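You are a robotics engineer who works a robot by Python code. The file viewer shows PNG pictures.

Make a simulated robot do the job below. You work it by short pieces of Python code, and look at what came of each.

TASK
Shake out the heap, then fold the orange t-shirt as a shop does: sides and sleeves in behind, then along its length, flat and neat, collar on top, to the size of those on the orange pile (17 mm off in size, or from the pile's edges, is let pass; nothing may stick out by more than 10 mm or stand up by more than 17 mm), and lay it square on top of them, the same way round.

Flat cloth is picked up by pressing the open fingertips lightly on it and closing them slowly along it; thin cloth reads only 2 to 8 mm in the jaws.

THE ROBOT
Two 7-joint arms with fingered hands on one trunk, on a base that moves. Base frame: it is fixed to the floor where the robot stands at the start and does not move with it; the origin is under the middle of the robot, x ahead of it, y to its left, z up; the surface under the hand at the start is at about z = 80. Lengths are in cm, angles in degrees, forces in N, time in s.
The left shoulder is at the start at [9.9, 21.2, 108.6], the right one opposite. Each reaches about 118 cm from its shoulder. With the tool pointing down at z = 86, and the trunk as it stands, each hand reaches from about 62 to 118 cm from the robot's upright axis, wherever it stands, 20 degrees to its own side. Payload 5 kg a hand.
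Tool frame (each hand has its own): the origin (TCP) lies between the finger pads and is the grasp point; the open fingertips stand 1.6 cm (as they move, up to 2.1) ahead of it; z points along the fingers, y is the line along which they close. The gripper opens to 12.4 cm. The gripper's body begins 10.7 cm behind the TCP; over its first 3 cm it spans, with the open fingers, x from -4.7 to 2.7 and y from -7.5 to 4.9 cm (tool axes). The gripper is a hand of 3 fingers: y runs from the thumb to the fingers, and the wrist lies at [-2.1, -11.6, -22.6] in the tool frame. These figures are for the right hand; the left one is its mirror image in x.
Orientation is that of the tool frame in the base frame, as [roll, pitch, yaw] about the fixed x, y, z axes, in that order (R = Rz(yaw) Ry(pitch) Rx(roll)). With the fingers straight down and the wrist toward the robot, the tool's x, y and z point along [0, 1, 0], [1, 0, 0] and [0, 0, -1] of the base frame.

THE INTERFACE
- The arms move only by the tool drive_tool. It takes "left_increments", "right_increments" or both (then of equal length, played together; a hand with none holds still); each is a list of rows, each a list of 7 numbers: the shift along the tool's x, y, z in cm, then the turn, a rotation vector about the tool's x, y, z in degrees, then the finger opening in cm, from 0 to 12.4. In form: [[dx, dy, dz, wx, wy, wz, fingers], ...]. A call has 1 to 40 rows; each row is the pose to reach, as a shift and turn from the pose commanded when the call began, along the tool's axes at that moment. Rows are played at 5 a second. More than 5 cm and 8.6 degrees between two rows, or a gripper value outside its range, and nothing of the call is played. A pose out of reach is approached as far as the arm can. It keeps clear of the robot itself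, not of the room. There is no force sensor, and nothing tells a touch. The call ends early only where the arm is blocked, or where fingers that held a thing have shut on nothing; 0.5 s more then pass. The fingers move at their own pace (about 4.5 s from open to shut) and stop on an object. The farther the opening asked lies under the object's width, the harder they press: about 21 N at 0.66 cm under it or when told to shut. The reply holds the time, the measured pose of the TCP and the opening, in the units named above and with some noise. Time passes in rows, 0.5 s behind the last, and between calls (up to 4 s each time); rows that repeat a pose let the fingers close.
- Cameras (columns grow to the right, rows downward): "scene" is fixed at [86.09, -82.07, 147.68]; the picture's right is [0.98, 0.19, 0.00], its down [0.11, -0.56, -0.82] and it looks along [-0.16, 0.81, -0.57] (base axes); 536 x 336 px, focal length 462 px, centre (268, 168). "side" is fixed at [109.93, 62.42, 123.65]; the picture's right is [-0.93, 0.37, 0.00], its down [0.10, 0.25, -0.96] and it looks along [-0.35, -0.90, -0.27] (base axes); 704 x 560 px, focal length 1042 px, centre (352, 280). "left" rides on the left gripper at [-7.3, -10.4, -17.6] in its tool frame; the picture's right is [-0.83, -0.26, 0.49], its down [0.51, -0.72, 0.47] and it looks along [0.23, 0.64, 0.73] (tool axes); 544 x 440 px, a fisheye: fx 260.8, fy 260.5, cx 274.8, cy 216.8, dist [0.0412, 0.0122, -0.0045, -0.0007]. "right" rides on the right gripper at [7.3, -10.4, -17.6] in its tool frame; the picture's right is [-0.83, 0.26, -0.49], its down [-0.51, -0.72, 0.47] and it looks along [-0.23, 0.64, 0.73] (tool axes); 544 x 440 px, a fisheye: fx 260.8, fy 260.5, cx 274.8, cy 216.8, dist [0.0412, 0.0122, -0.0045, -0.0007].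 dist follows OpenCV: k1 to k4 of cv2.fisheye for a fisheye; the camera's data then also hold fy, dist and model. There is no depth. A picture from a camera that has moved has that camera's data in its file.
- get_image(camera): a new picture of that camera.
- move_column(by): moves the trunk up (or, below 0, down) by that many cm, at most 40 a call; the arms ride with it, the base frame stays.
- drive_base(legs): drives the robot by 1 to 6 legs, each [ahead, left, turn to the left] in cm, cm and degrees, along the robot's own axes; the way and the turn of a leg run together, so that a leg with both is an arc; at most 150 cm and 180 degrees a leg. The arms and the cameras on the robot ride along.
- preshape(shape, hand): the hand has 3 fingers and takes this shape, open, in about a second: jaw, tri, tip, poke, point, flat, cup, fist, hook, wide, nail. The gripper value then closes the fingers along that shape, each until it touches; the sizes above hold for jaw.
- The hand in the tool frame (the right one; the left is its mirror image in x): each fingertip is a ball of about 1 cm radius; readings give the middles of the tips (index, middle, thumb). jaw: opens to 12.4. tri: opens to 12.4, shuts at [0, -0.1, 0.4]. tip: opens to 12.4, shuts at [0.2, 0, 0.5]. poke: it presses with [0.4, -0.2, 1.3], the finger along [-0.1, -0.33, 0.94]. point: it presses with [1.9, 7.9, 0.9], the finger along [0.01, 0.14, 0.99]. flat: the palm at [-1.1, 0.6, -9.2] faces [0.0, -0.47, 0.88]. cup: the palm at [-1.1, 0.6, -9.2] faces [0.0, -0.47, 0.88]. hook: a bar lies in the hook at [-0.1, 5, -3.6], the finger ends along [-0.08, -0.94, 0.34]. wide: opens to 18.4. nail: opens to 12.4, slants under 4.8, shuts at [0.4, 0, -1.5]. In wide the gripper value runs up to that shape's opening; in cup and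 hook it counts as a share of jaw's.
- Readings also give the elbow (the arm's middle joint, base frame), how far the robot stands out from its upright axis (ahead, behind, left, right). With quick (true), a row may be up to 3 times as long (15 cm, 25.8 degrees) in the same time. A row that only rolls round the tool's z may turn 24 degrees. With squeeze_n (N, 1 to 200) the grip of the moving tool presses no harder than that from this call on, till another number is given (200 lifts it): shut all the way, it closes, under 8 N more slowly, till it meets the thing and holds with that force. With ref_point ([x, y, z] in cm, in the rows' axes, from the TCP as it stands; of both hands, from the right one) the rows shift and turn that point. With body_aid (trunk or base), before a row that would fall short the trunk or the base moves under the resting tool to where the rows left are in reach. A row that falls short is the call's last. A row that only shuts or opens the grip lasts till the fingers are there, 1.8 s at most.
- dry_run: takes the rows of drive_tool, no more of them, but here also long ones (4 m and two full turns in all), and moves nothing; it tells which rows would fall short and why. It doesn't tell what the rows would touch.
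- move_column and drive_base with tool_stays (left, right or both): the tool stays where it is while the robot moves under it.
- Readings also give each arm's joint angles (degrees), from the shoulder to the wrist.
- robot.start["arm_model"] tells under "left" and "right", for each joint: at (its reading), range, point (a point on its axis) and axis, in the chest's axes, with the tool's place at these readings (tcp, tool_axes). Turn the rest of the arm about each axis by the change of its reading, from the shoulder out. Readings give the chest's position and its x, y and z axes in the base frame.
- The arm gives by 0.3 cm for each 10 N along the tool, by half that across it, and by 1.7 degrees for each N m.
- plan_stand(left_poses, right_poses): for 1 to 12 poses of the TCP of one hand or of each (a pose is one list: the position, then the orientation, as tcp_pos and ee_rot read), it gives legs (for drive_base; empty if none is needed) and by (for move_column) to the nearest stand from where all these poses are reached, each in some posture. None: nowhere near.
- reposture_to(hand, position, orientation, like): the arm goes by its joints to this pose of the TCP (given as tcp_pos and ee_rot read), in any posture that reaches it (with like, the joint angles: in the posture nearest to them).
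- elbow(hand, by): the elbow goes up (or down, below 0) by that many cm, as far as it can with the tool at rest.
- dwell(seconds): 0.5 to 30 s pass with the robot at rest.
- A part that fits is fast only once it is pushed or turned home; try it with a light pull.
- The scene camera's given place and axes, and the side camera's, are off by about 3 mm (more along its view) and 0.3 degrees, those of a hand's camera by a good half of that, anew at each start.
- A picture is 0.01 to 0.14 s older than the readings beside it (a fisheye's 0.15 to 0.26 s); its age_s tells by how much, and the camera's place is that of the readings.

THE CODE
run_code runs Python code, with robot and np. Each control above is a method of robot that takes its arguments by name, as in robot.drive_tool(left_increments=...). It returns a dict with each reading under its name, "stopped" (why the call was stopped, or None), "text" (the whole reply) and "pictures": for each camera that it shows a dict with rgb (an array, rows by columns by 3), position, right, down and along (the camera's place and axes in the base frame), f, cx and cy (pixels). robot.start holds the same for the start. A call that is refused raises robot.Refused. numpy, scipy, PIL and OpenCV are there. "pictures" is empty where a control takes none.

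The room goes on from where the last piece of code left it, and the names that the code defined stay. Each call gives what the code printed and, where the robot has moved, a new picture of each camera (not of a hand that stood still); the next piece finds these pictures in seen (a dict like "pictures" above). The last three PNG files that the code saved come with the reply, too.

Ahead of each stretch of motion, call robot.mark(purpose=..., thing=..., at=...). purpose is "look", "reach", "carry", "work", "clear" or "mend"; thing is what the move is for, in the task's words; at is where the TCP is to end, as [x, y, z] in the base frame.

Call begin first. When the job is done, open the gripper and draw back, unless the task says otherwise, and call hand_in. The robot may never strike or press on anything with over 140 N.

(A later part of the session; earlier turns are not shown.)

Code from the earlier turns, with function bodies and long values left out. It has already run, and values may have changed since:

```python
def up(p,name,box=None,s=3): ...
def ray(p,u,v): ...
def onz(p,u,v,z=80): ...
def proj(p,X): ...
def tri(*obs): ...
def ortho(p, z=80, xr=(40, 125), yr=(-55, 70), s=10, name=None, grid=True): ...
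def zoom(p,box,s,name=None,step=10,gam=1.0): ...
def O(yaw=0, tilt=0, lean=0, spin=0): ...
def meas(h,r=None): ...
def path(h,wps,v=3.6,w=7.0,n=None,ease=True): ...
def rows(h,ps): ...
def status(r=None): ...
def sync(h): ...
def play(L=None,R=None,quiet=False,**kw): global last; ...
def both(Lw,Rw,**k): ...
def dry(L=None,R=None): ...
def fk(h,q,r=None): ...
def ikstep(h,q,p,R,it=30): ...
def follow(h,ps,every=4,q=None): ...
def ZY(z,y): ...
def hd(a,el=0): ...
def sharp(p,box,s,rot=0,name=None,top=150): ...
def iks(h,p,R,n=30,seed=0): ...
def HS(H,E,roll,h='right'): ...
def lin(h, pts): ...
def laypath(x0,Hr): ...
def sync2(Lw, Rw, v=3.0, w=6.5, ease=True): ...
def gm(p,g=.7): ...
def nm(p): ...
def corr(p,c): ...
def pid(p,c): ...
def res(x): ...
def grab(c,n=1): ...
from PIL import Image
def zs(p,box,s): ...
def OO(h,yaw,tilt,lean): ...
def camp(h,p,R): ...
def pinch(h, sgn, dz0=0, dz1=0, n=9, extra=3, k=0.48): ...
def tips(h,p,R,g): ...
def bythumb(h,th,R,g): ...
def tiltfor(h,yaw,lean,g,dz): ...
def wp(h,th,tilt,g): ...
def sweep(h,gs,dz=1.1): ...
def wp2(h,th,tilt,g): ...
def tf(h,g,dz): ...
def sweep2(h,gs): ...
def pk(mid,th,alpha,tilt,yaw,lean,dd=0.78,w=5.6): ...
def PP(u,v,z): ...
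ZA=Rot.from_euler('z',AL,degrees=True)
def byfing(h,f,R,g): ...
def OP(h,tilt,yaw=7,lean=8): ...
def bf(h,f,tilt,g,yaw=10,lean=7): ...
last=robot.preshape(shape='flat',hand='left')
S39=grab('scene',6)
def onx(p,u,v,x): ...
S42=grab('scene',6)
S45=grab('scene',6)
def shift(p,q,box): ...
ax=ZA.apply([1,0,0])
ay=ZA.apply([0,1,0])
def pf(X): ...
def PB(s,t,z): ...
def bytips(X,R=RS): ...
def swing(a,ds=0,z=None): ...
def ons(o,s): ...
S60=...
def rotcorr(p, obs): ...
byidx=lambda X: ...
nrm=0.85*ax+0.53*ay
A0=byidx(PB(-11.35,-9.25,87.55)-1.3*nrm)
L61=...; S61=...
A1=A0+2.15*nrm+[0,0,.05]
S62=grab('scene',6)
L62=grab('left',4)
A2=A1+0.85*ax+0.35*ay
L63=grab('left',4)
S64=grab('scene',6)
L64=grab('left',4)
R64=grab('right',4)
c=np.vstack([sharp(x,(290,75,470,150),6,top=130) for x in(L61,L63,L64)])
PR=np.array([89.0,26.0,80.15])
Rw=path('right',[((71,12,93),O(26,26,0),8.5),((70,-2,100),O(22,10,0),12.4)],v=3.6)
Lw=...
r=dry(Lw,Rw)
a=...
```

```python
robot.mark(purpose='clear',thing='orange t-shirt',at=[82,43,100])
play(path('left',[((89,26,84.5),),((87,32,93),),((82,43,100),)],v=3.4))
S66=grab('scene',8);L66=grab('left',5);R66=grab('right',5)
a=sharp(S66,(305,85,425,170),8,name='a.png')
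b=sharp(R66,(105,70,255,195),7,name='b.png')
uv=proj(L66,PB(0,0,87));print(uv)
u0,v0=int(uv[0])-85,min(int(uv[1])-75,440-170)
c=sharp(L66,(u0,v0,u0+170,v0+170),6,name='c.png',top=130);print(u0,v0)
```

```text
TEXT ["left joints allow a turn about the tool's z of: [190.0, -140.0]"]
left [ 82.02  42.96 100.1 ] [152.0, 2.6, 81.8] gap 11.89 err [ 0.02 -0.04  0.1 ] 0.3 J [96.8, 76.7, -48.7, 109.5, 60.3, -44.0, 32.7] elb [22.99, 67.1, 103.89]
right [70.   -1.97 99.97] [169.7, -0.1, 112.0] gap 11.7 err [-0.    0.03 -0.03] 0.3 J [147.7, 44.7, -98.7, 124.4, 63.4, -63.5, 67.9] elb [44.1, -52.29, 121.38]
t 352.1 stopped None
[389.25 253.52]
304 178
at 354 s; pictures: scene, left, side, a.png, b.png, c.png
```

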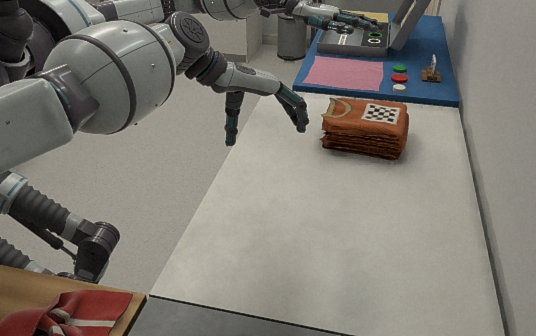

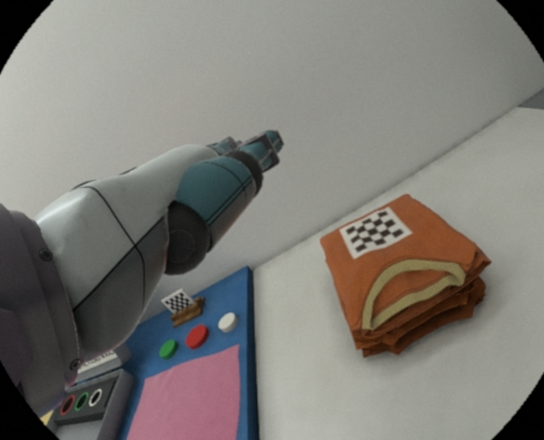

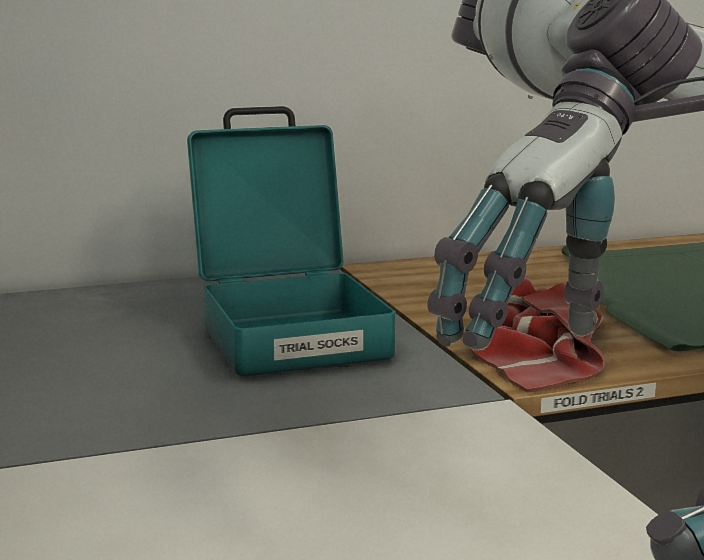

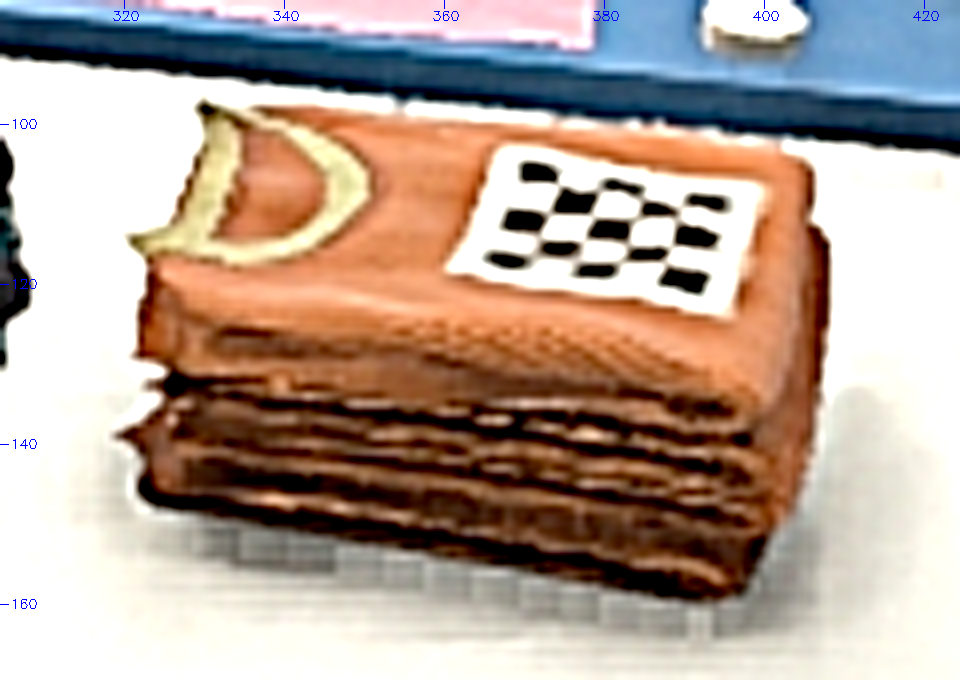

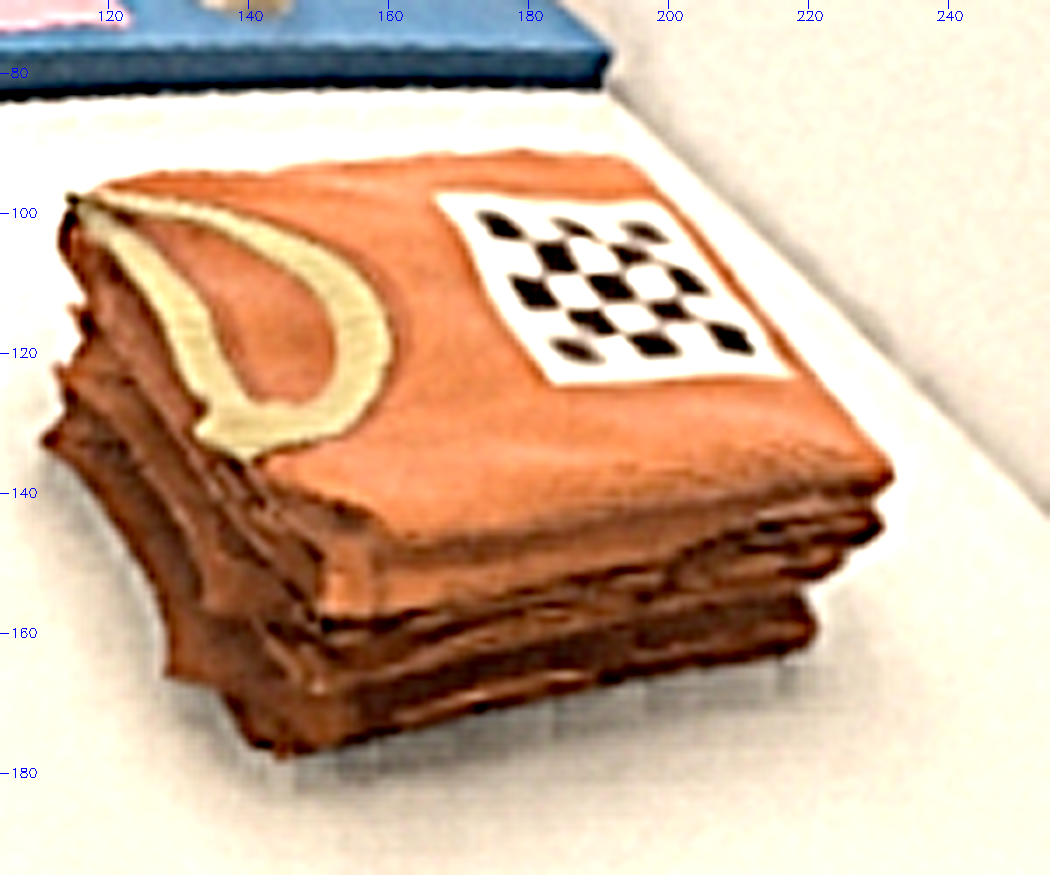

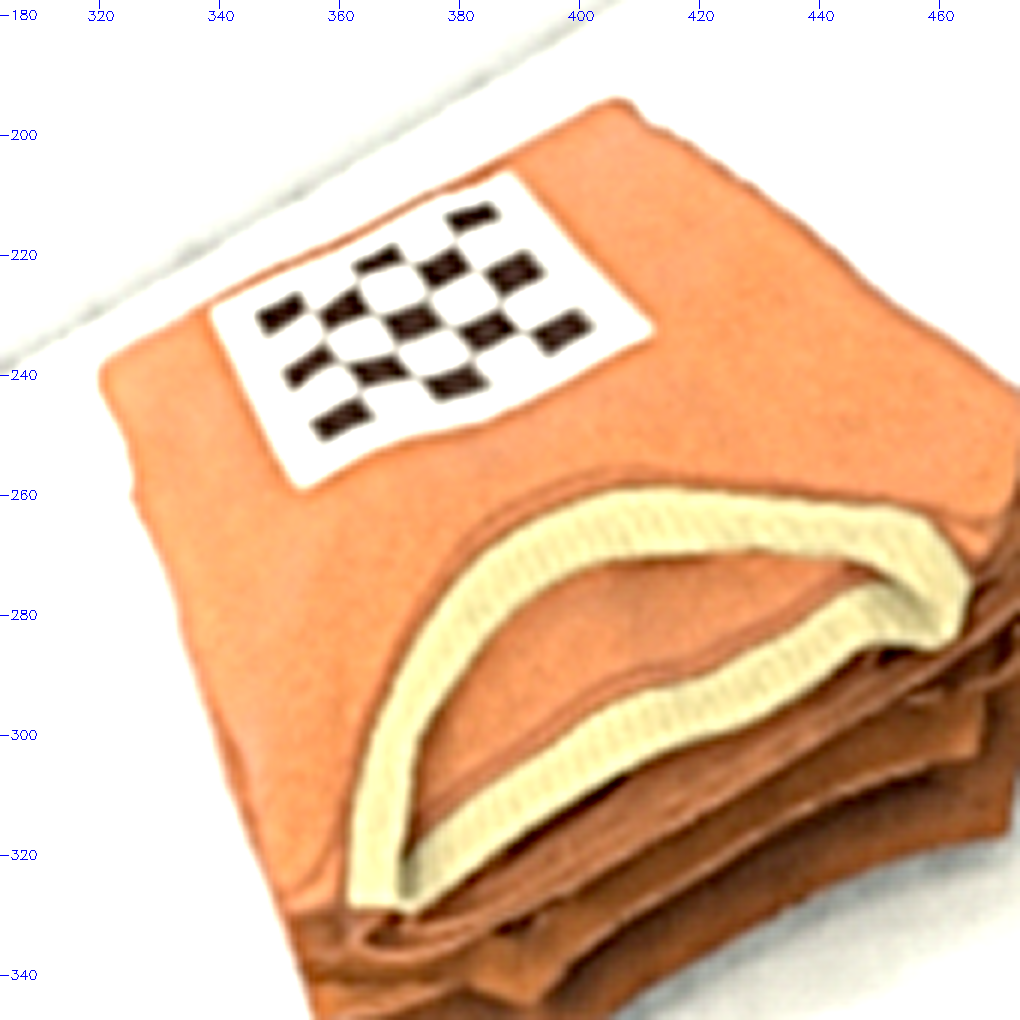

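```python
c=sharp(L66,(310,185,500,370),6,name='c.png',top=130)
ortho(gm(L66),88.8,(72,108),(16,46),28,name='a.png')
ortho(gm(S66),87.3,(72,108),(10,46),24,name='b.png')
```

```text
at 354 s; pictures: c.png, a.png, b.png
```

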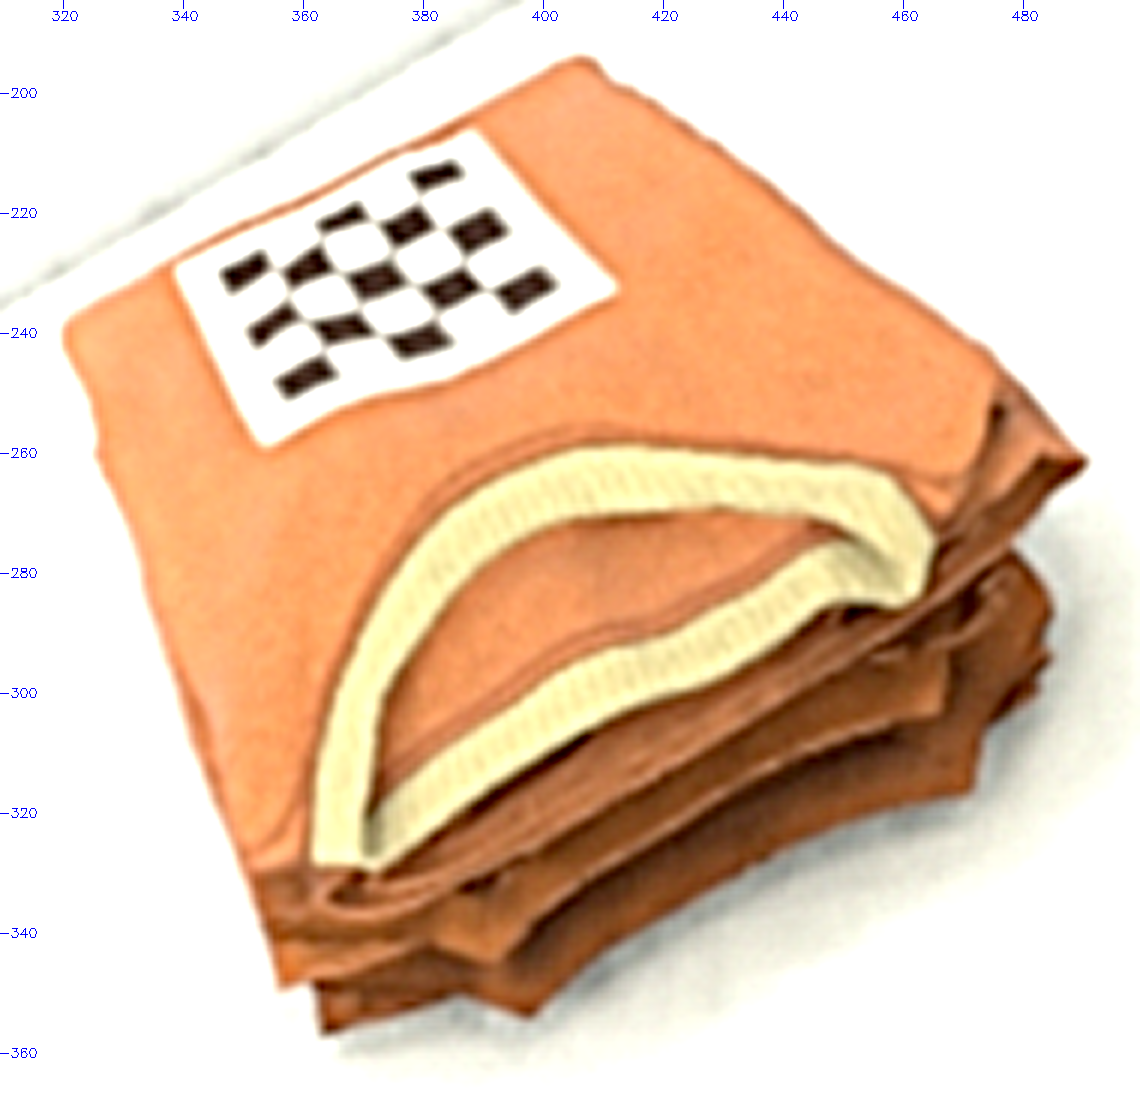

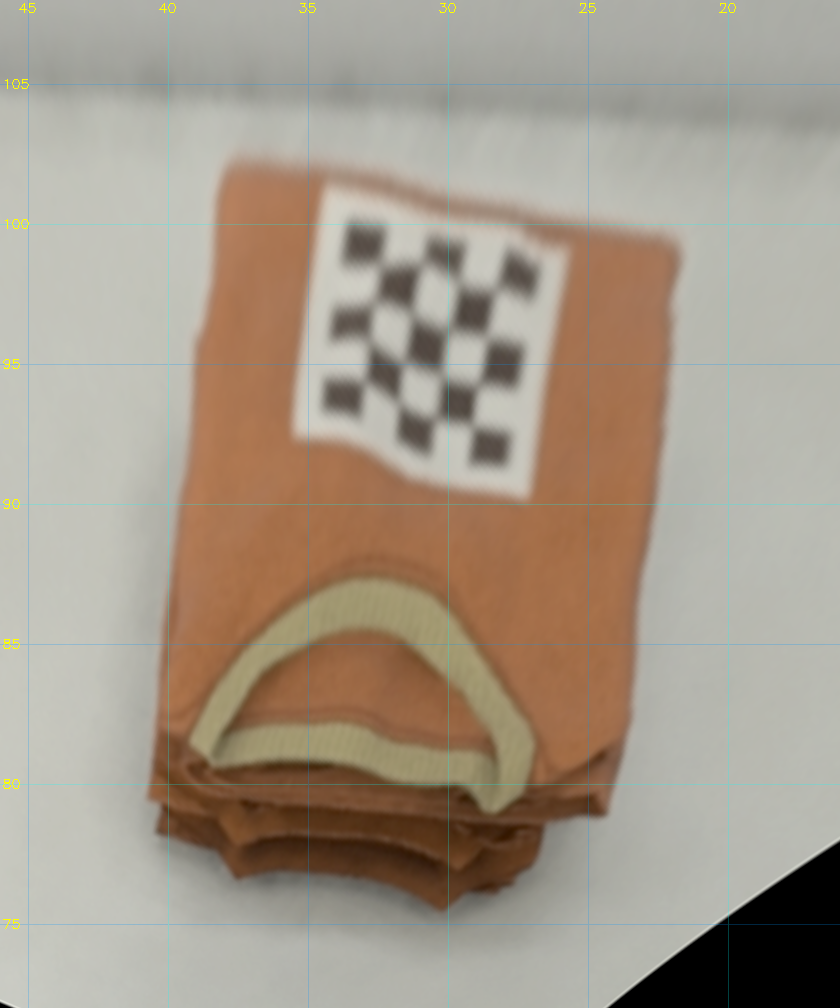

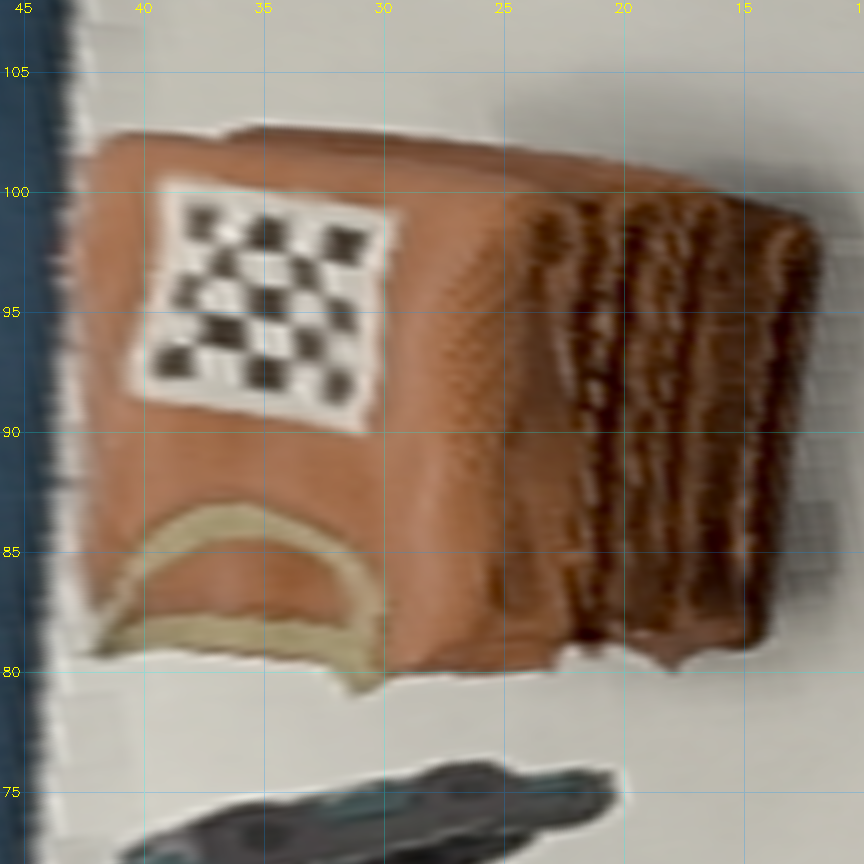

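```python
Lc=zs(L66,(310,185),6);Sa=zs(S66,(305,85),8);Rb0=zs(R66,(105,70),7)
pts={'hemR':[Lc(1088,461),Rb0(322,616),Sa(135,357)],
'collarR':[Lc(910,607),Rb0(194,430),Sa(129,240)],
'collarRbase':[Lc(937,540),Rb0(246,461)],
'shoulderR':[Lc(998,372),Rb0(378,530)],
'collarL':[Lc(378,868),Rb0(68,198),Sa(199,101)],
'pile1 tipR':[Lc(972,792),Rb0(166,672),Sa(115,436)],
'pile1 tipL':[Lc(532,1016),Rb0(42,442)],
'print nearL':[Lc(266,450),Rb0(437,193),Sa(499,143)],
'print nearR':[Lc(622,290),Rb0(555,384),Sa(445,271)],
'print farR':[Lc(475,126),Rb0(793,376),Sa(735,317)],
'print farL':[Lc(174,266),Rb0(668,202),Sa(767,183)],
'foldR':[Lc(590,56),Rb0(892,475),Sa(760,400)],
'foldL':[Lc(66,325),Rb0(630,160),Sa(808,165)],
}
F={}
for k,o in pts.items():
    X,e=tri(*o);F[k]=pf(X);print(k,np.round(X,1),e,pf(X))
for k,o,z in(('shoulderL',Lc(250,868),88.8),('hemL',Lc(312,903),87.4),('pile2 shoulderL',Lc(281,988),83.6),('pile1 shoulderL',Lc(323,1035),81.2)):
    print(k,pf(onz(*o,z)))
a_,b_=F['shoulderR'][:2],F['collarRbase'][:2];d=(b_-a_)/np.linalg.norm(b_-a_);print('hem corner beyond the shoulder line',np.cross(d,F['hemR'][:2]-a_))
```

```text
hemR [80.  23.4 87.1] [0.12, 0.19, 0.1] [-10.52  -8.79  87.09]
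collarR [79.1 28.6 88.6] [0.12, 0.11, 0.14] [-11.94  -3.68  88.62]
collarRbase [79.7 27.3 88.7] [0.03, 0.03] [-11.2   -4.93  88.66]
shoulderR [81.4 23.9 88.9] [0.19, 0.19] [-9.1  -8.04 88.86]
collarL [80.7 38.4 89. ] [0.13, 0.05, 0.16] [-11.52   6.24  89.02]
pile1 tipR [79.3 27.5 81.6] [0.07, 0.12, 0.1] [-11.68  -4.71  81.6 ]
pile1 tipL [80.7 37.2 81.7] [0.02, 0.02] [-11.32   5.    81.72]
print nearL [91.2 35.7 89.7] [0.09, 0.07, 0.09] [-0.7   4.74 89.74]
print nearR [89.7 27.3 89.1] [0.03, 0.07, 0.08] [-1.32 -3.79 89.13]
print farR [98.7 25.9 89.1] [0.19, 0.26, 0.26] [ 7.85 -4.14 89.07]
print farL [100.2  34.5  89.6] [0.04, 0.1, 0.13] [ 8.35  4.61 89.62]
foldR [99.4 21.6 88.5] [0.18, 0.24, 0.29] [ 9.02 -8.3  88.49]
foldL [101.8  37.9  88.9] [0.07, 0.07, 0.07] [ 9.56  8.12 88.89]
shoulderL [-10.29   8.27  88.8 ]
hemL [-10.52   7.63  87.4 ]
pile2 shoulderL [-9.32  9.29 83.6 ]
pile1 shoulderL [-9.24  9.16 81.2 ]
hem corner beyond the shoulder line 1.596541108987275
at 354 s; pictures: none, as the robot has not moved
```

```python
FT=np.array(last['left_fingertips']);print(FT)
for yaw,tilt,lean in((-20,8,-3),(-25,8,0),(-25,8,5),(-25,8,-8),(-25,8,-14),(-15,8,-14),(-20,10,-14)):
    R=ZA*O(yaw,tilt,lean);T=R.apply(FT);T=T-(T[0]+T[1])/2
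    print(yaw,tilt,lean,np.round([[t@ax,t@ay,t[2]] for t in T],1).tolist(),'wrist',np.round(R.apply([2.1,-11.6,-22.6]-(FT[0]+FT[1])/2),1),'cam',np.round(R.apply([-7.3,-10.4,-17.6]-(FT[0]+FT[1])/2),1))
a=np.vstack([sharp(x,(305,92,420,162),6) for x in(S39,S42,S45)]);Image.fromarray(a).save('a.png')
```

```text
[[-1.68 11.88 -2.95]
 [ 1.53 13.12 -2.47]
 [-5.12  6.91 -5.87]]
-20 8 -3 [[-1.2, -1.3, 0.2], [1.2, 1.3, -0.2], [-7.3, -2.5, 2.6]] wrist [-22.4  14.8  16.2] cam [-25.1   5.3  11.9]
-25 8 0 [[-1.3, -1.2, 0.2], [1.3, 1.2, -0.2], [-7.5, -2.0, 2.4]] wrist [-21.6  15.8  16.3] cam [-24.9   6.8  11.6]
-25 8 5 [[-1.3, -1.2, 0.0], [1.3, 1.2, -0.0], [-7.6, -2.3, 1.9]] wrist [-22.5  14.3  16.5] cam [-25.5   5.6  10.9]
-25 8 -8 [[-1.3, -1.1, 0.4], [1.3, 1.1, -0.4], [-7.4, -1.6, 3.0]] wrist [-20.1  18.1  15.9] cam [-23.9   8.7  12.4]
-25 8 -14 [[-1.3, -1.1, 0.5], [1.3, 1.1, -0.5], [-7.3, -1.2, 3.5]] wrist [-19.   19.7  15.2] cam [-23.   10.1  12.9]
-15 8 -14 [[-1.1, -1.3, 0.5], [1.1, 1.3, -0.5], [-7.0, -2.4, 3.5]] wrist [-22.1  16.1  15.2] cam [-24.4   6.   12.9]
-20 10 -14 [[-1.2, -1.2, 0.5], [1.2, 1.2, -0.5], [-7.3, -1.7, 3.3]] wrist [-21.1  18.2  14.3] cam [-24.2   8.3  12. ]
at 354 s; pictures: a.png
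```

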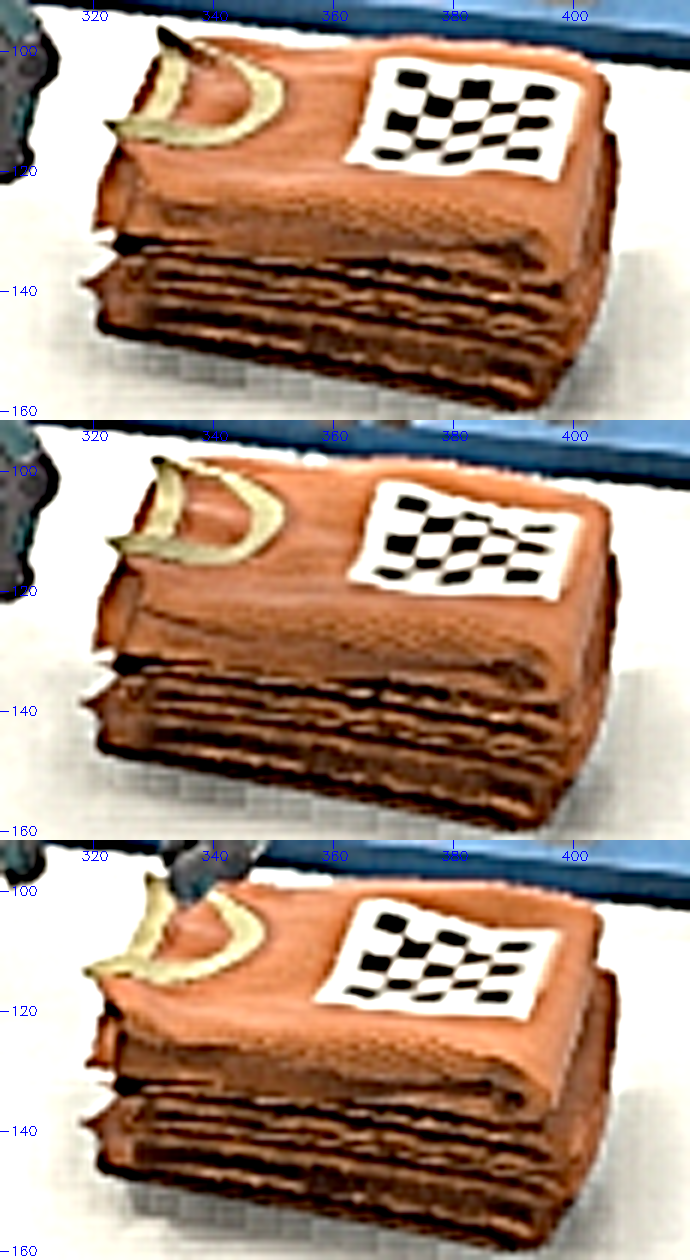

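```python
FR=np.array([[1.65,11.9,-3.05],[-1.52,13.08,-2.4],[5.15,6.95,-5.8]])
RN=ZA*O(25,10,-3)
T=RN.apply(FR-FR[1]);print(np.round([[t@ax,t@ay,t[2]] for t in T],1),np.round(RN.apply([-2.1,-11.6,-22.6]-FR[1]),1))
bymid=lambda X:np.array(X)-RN.apply(FR[1])
N0=bymid(PB(-13.0,-9.65,87.6));un=0.9*ax+0.42*ay
Rw=path('right',[(N0-5*un+[0,0,3],RN),(N0,RN)],v=3.2)
print(N0)
r=dry(None,Rw+[(N0+4*un+[0,0,.4],RN,12.4)])
if 'every row is in reach' in r['text']:
    robot.mark(purpose='reach',thing='orange t-shirt: hem corner',at=list(np.round(N0,1)))
    q=robot.preshape(shape='flat',hand='right');print(q['stopped'],q['right_fingertips'])
    play(None,Rw)
    S67=grab('scene',6);L67=grab('left',4);R67=grab('right',4)
    FR=np.array(last['right_fingertips']);T=np.array(last['right_tcp_pos'])+RN.apply(FR);print([pf(t) for t in T])
    a=sharp(S67,(285,75,420,165),8,name='a.png')
    b=sharp(R67,(130,50,370,290),4,top=130,name='b.png')
    c=sharp(L67,(400,200,544,344),7,top=130,name='c.png')
    for p,box,s in((S67,(285,75),8),(R67,(130,50),4),(L67,(400,200),7)):
        print(np.round((proj(p,np.vstack([T[:2],PB(-10.52,-8.79,87.1)]))-box+.5)*s))
```

```text
[[-2.5  2.4  0.3]
 [ 0.   0.   0. ]
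 [-8.8  3.4  1.9]] [-26.5  -8.4  15.6]
[65.14 20.15 82.89]
every row is in reach
right fingertips at the last pose, as now bent (base frame): [[75.3, 24.5, 84.0], [76.2, 22.2, 84.1], [62.2, 19.2, 81.8]]
None [[1.58, 11.6, -2.62], [-1.53, 12.66, -1.98], [5.89, 6.54, -5.59]]
TEXT ["right joints allow a turn about the tool's z of: [90.0, -60.0]"]
left [ 82.01  42.98 100.11] [152.0, 2.5, 81.9] gap 11.89 err [ 0.01 -0.02  0.11] 0.2 J [96.6, 76.7, -48.8, 109.5, 60.0, -43.8, 32.8] elb [22.9, 67.11, 104.09]
right [65.15 20.19 82.83] [170.0, 3.0, 108.3] gap 0.0 err [ 0.01  0.04 -0.06] 0.3 J [135.7, 11.9, -106.2, 116.5, 43.6, -76.9, 96.7] elb [56.9, -27.68, 115.69]
t 359.9 stopped None
[array([-15.74,  -7.46,  87.36]), array([-12.97,  -9.63,  87.58]), array([-21.85,  -6.24,  89.43])]
[[147. 387.]
 [214. 425.]
 [292. 437.]]
[[705. 439.]
 [802. 476.]
 [797. 450.]]
[[795. 681.]
 [781. 476.]
 [640. 440.]]
at 360 s; pictures: scene, right, side, a.png, b.png, c.png
```

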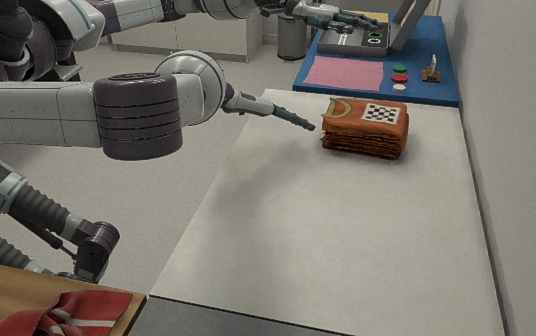

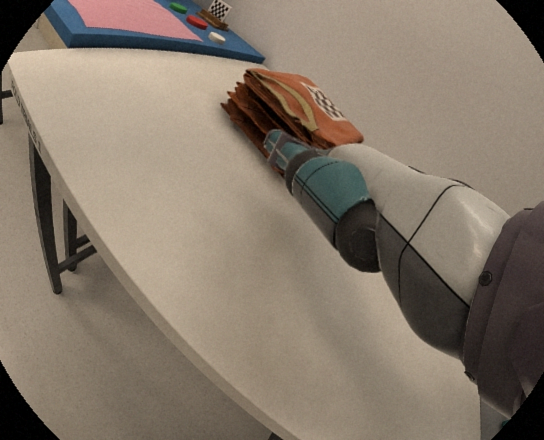

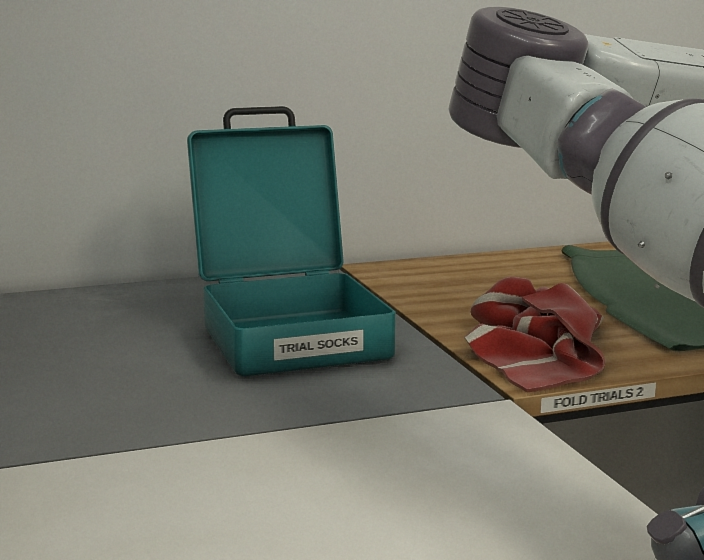

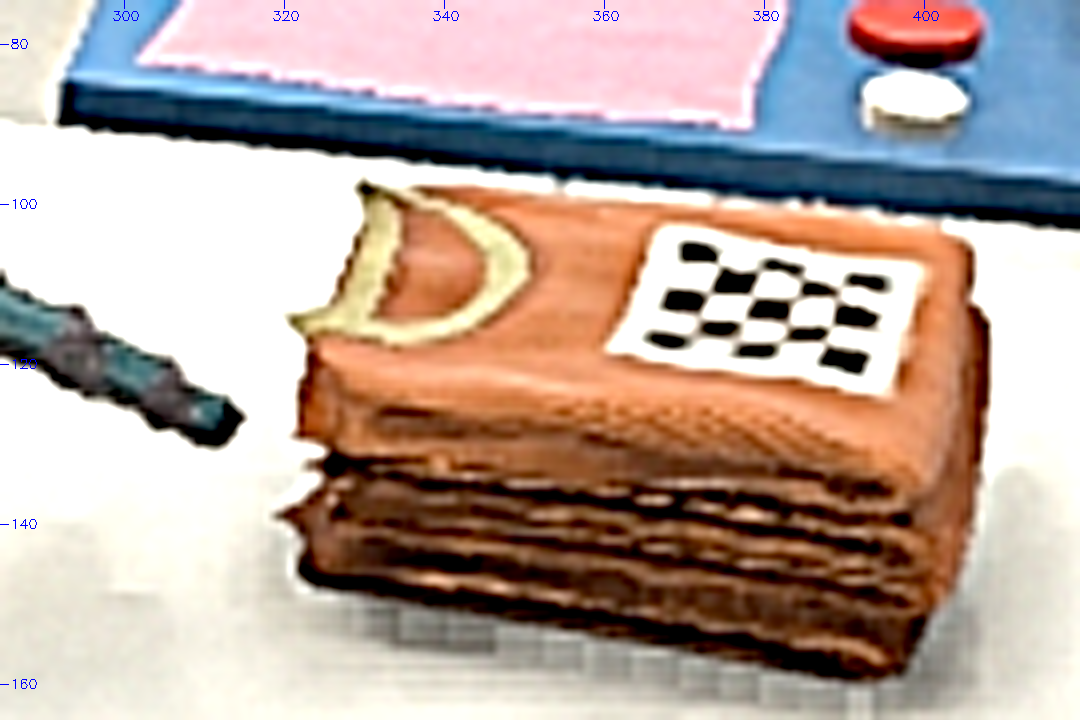

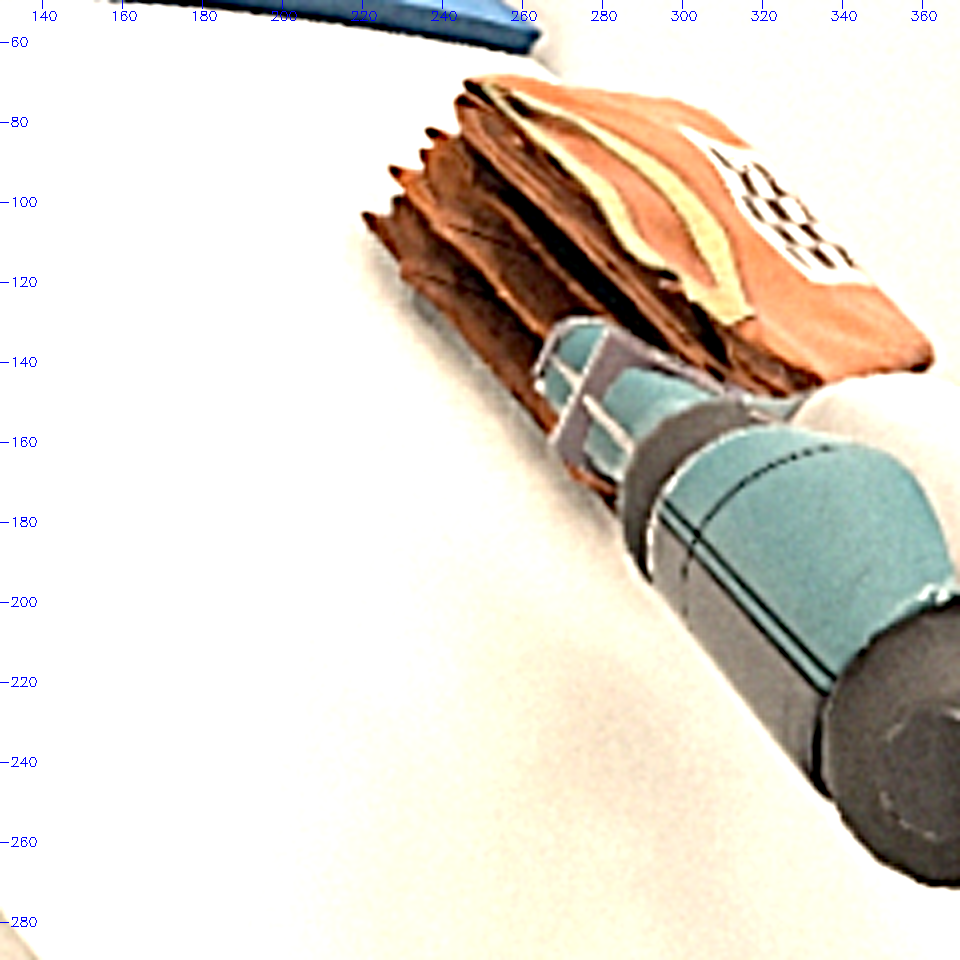

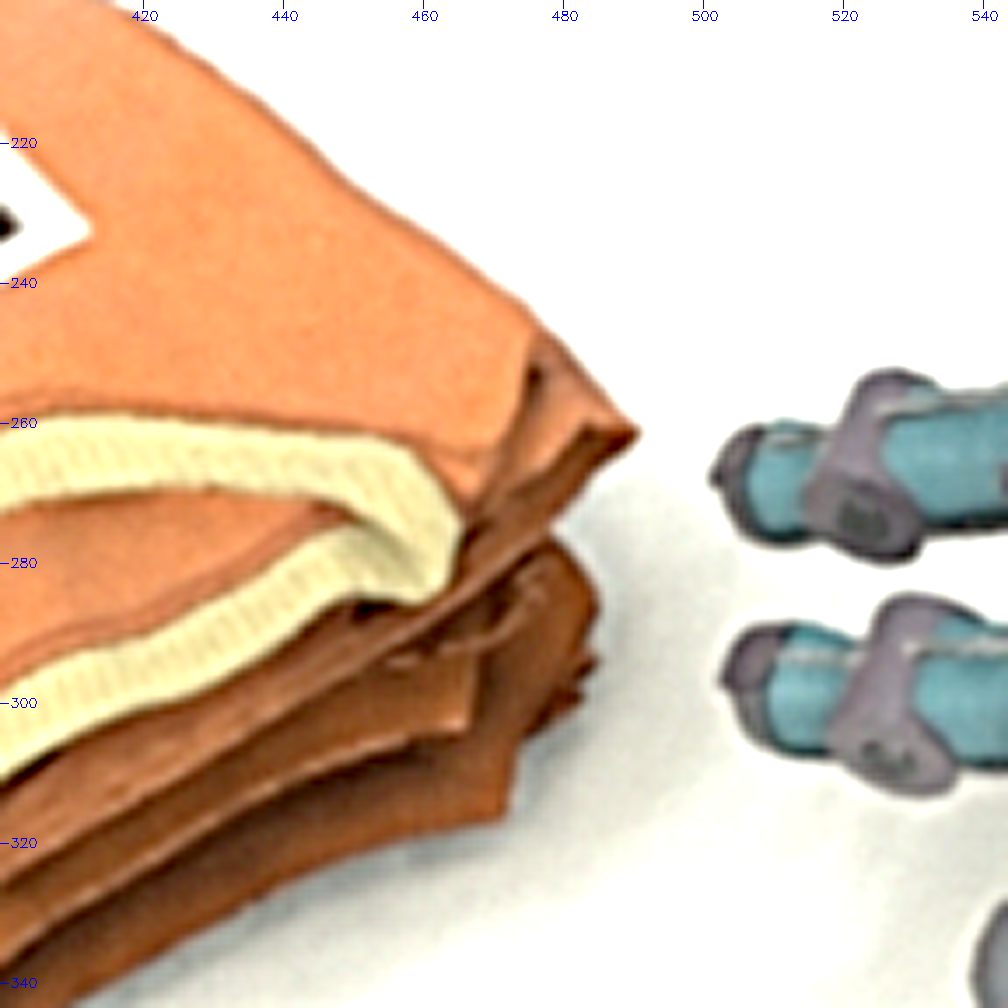

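```python
N1=bymid(PB(-11.5,-8.7,87.45));N2=bymid(PB(-10.5,-8.35,87.5));N3=bymid(PB(-9.85,-8.15,87.9))
robot.mark(purpose='work',thing='orange t-shirt: nudge the lower half forward',at=list(np.round(N3,1)))
play(None,lin('right',[(N1,None,None,2),(N2,None,None,2),(N3,None,None,2)]))
S68=grab('scene',6);L68=grab('left',4)
a=np.vstack([sharp(S67,(295,92,420,162),8),sharp(S68,(295,92,420,162),8)]);Image.fromarray(a).save('a.png')
c=sharp(L68,(400,200,544,344),7,top=130,name='c.png')
BX=dict(pile_near=(316,137,350,152),pile_far=(385,145,408,165),fold=(385,122,402,138),print_=(365,108,398,124),collar=(335,98,354,118))
for n,box in BX.items(): print(n,shift(S67,S68,box))
```

```text
TEXT ["right joints allow a turn about the tool's z of: [100.0, -60.0]"]
left [ 82.01  42.97 100.1 ] [152.0, 2.5, 81.9] gap 11.89 err [ 0.01 -0.03  0.1 ] 0.2 J [96.6, 76.7, -48.8, 109.5, 60.0, -43.8, 32.8] elb [22.9, 67.11, 104.09]
right [68.43 21.35 83.12] [170.0, 3.0, 108.3] gap 0.0 err [ 0.01  0.04 -0.03] 0.3 J [135.6, 11.1, -105.9, 111.5, 44.6, -74.0, 93.6] elb [57.0, -27.01, 115.6]
t 361.4 stopped None
pile_near (array([-0.01, -0.02], dtype=float32), 0.998)
pile_far (array([ 0.  , -0.01], dtype=float32), 0.999)
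fold (array([0.1 , 0.01], dtype=float32), 0.998)
print_ (array([0.1 , 0.02], dtype=float32), 0.995)
collar (array([0.12, 0.04], dtype=float32), 0.975)
at 361 s; pictures: scene, right, side, a.png, c.png
```

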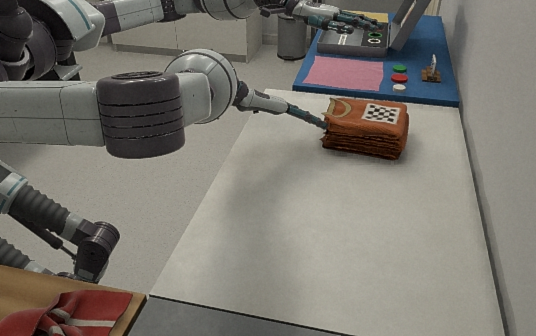

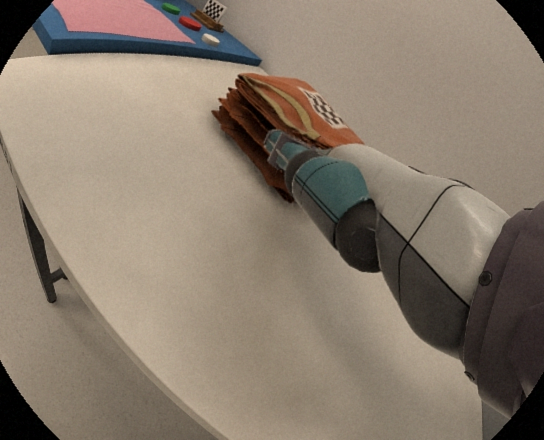

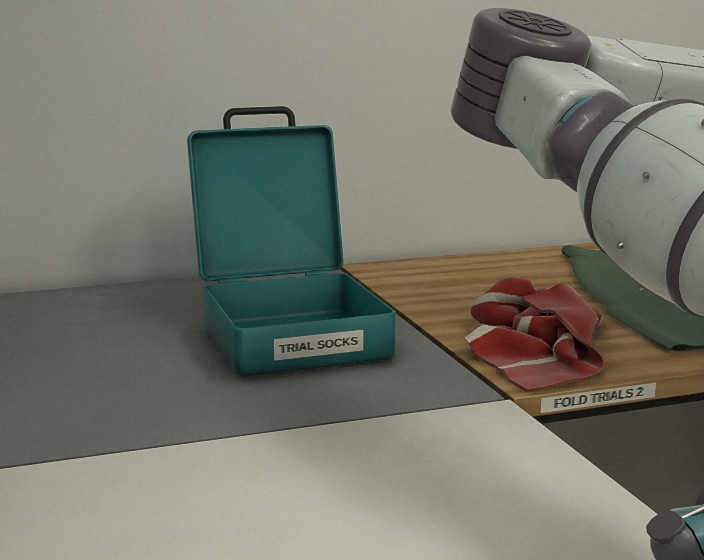

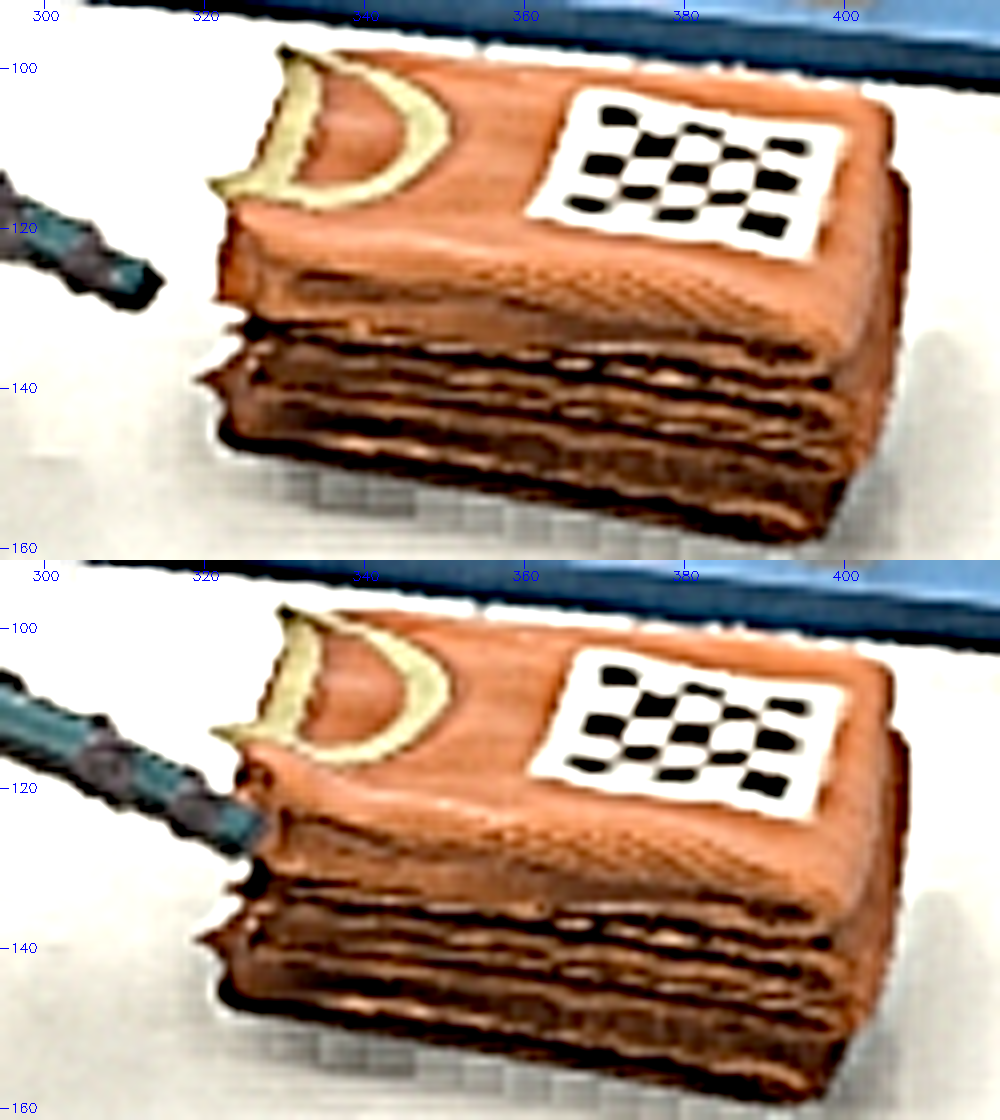

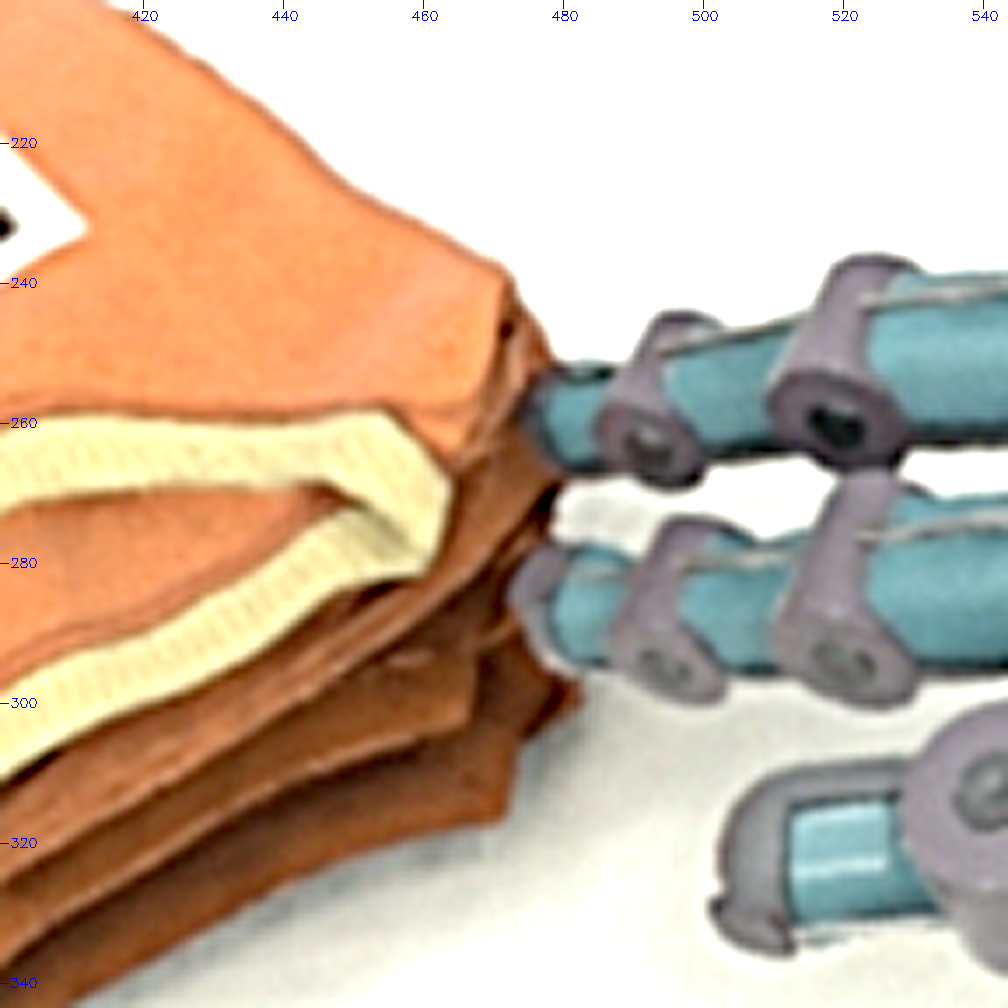

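```python
N4=bymid(PB(-8.95,-7.95,87.9))
play(None,lin('right',[(N4,None,None,3)]))
S69=grab('scene',6);L69=grab('left',4)
a=np.vstack([sharp(S68,(295,92,420,162),8),sharp(S69,(295,92,420,162),8)]);Image.fromarray(a).save('a.png')
c=sharp(L69,(400,200,544,344),7,top=130,name='c.png')
for n,box in BX.items(): print(n,shift(S67,S69,box))
```

```text
TEXT ["right joints allow a turn about the tool's z of: [100.0, -60.0]"]
left [ 82.01  42.99 100.09] [152.0, 2.5, 81.9] gap 11.89 err [ 0.01 -0.01  0.09] 0.2 J [96.6, 76.7, -48.8, 109.5, 60.0, -43.8, 32.8] elb [22.9, 67.11, 104.09]
right [69.36 21.42 83.11] [169.8, 3.1, 108.1] gap 0.0 err [ 0.02  0.01 -0.04] 0.3 J [135.3, 11.1, -105.8, 110.3, 44.4, -73.3, 92.8] elb [57.0, -27.0, 115.4]
t 362.4 stopped None
pile_near (array([0.3 , 0.09], dtype=float32), 0.992)
pile_far (array([ 0.27, -0.19], dtype=float32), 0.969)
fold (array([ 0.96, -0.07], dtype=float32), 0.99)
print_ (array([ 0.56, -0.14], dtype=float32), 0.976)
collar (array([0.33, 0.12], dtype=float32), 0.788)
at 362 s; pictures: scene, right, side, a.png, c.png
```

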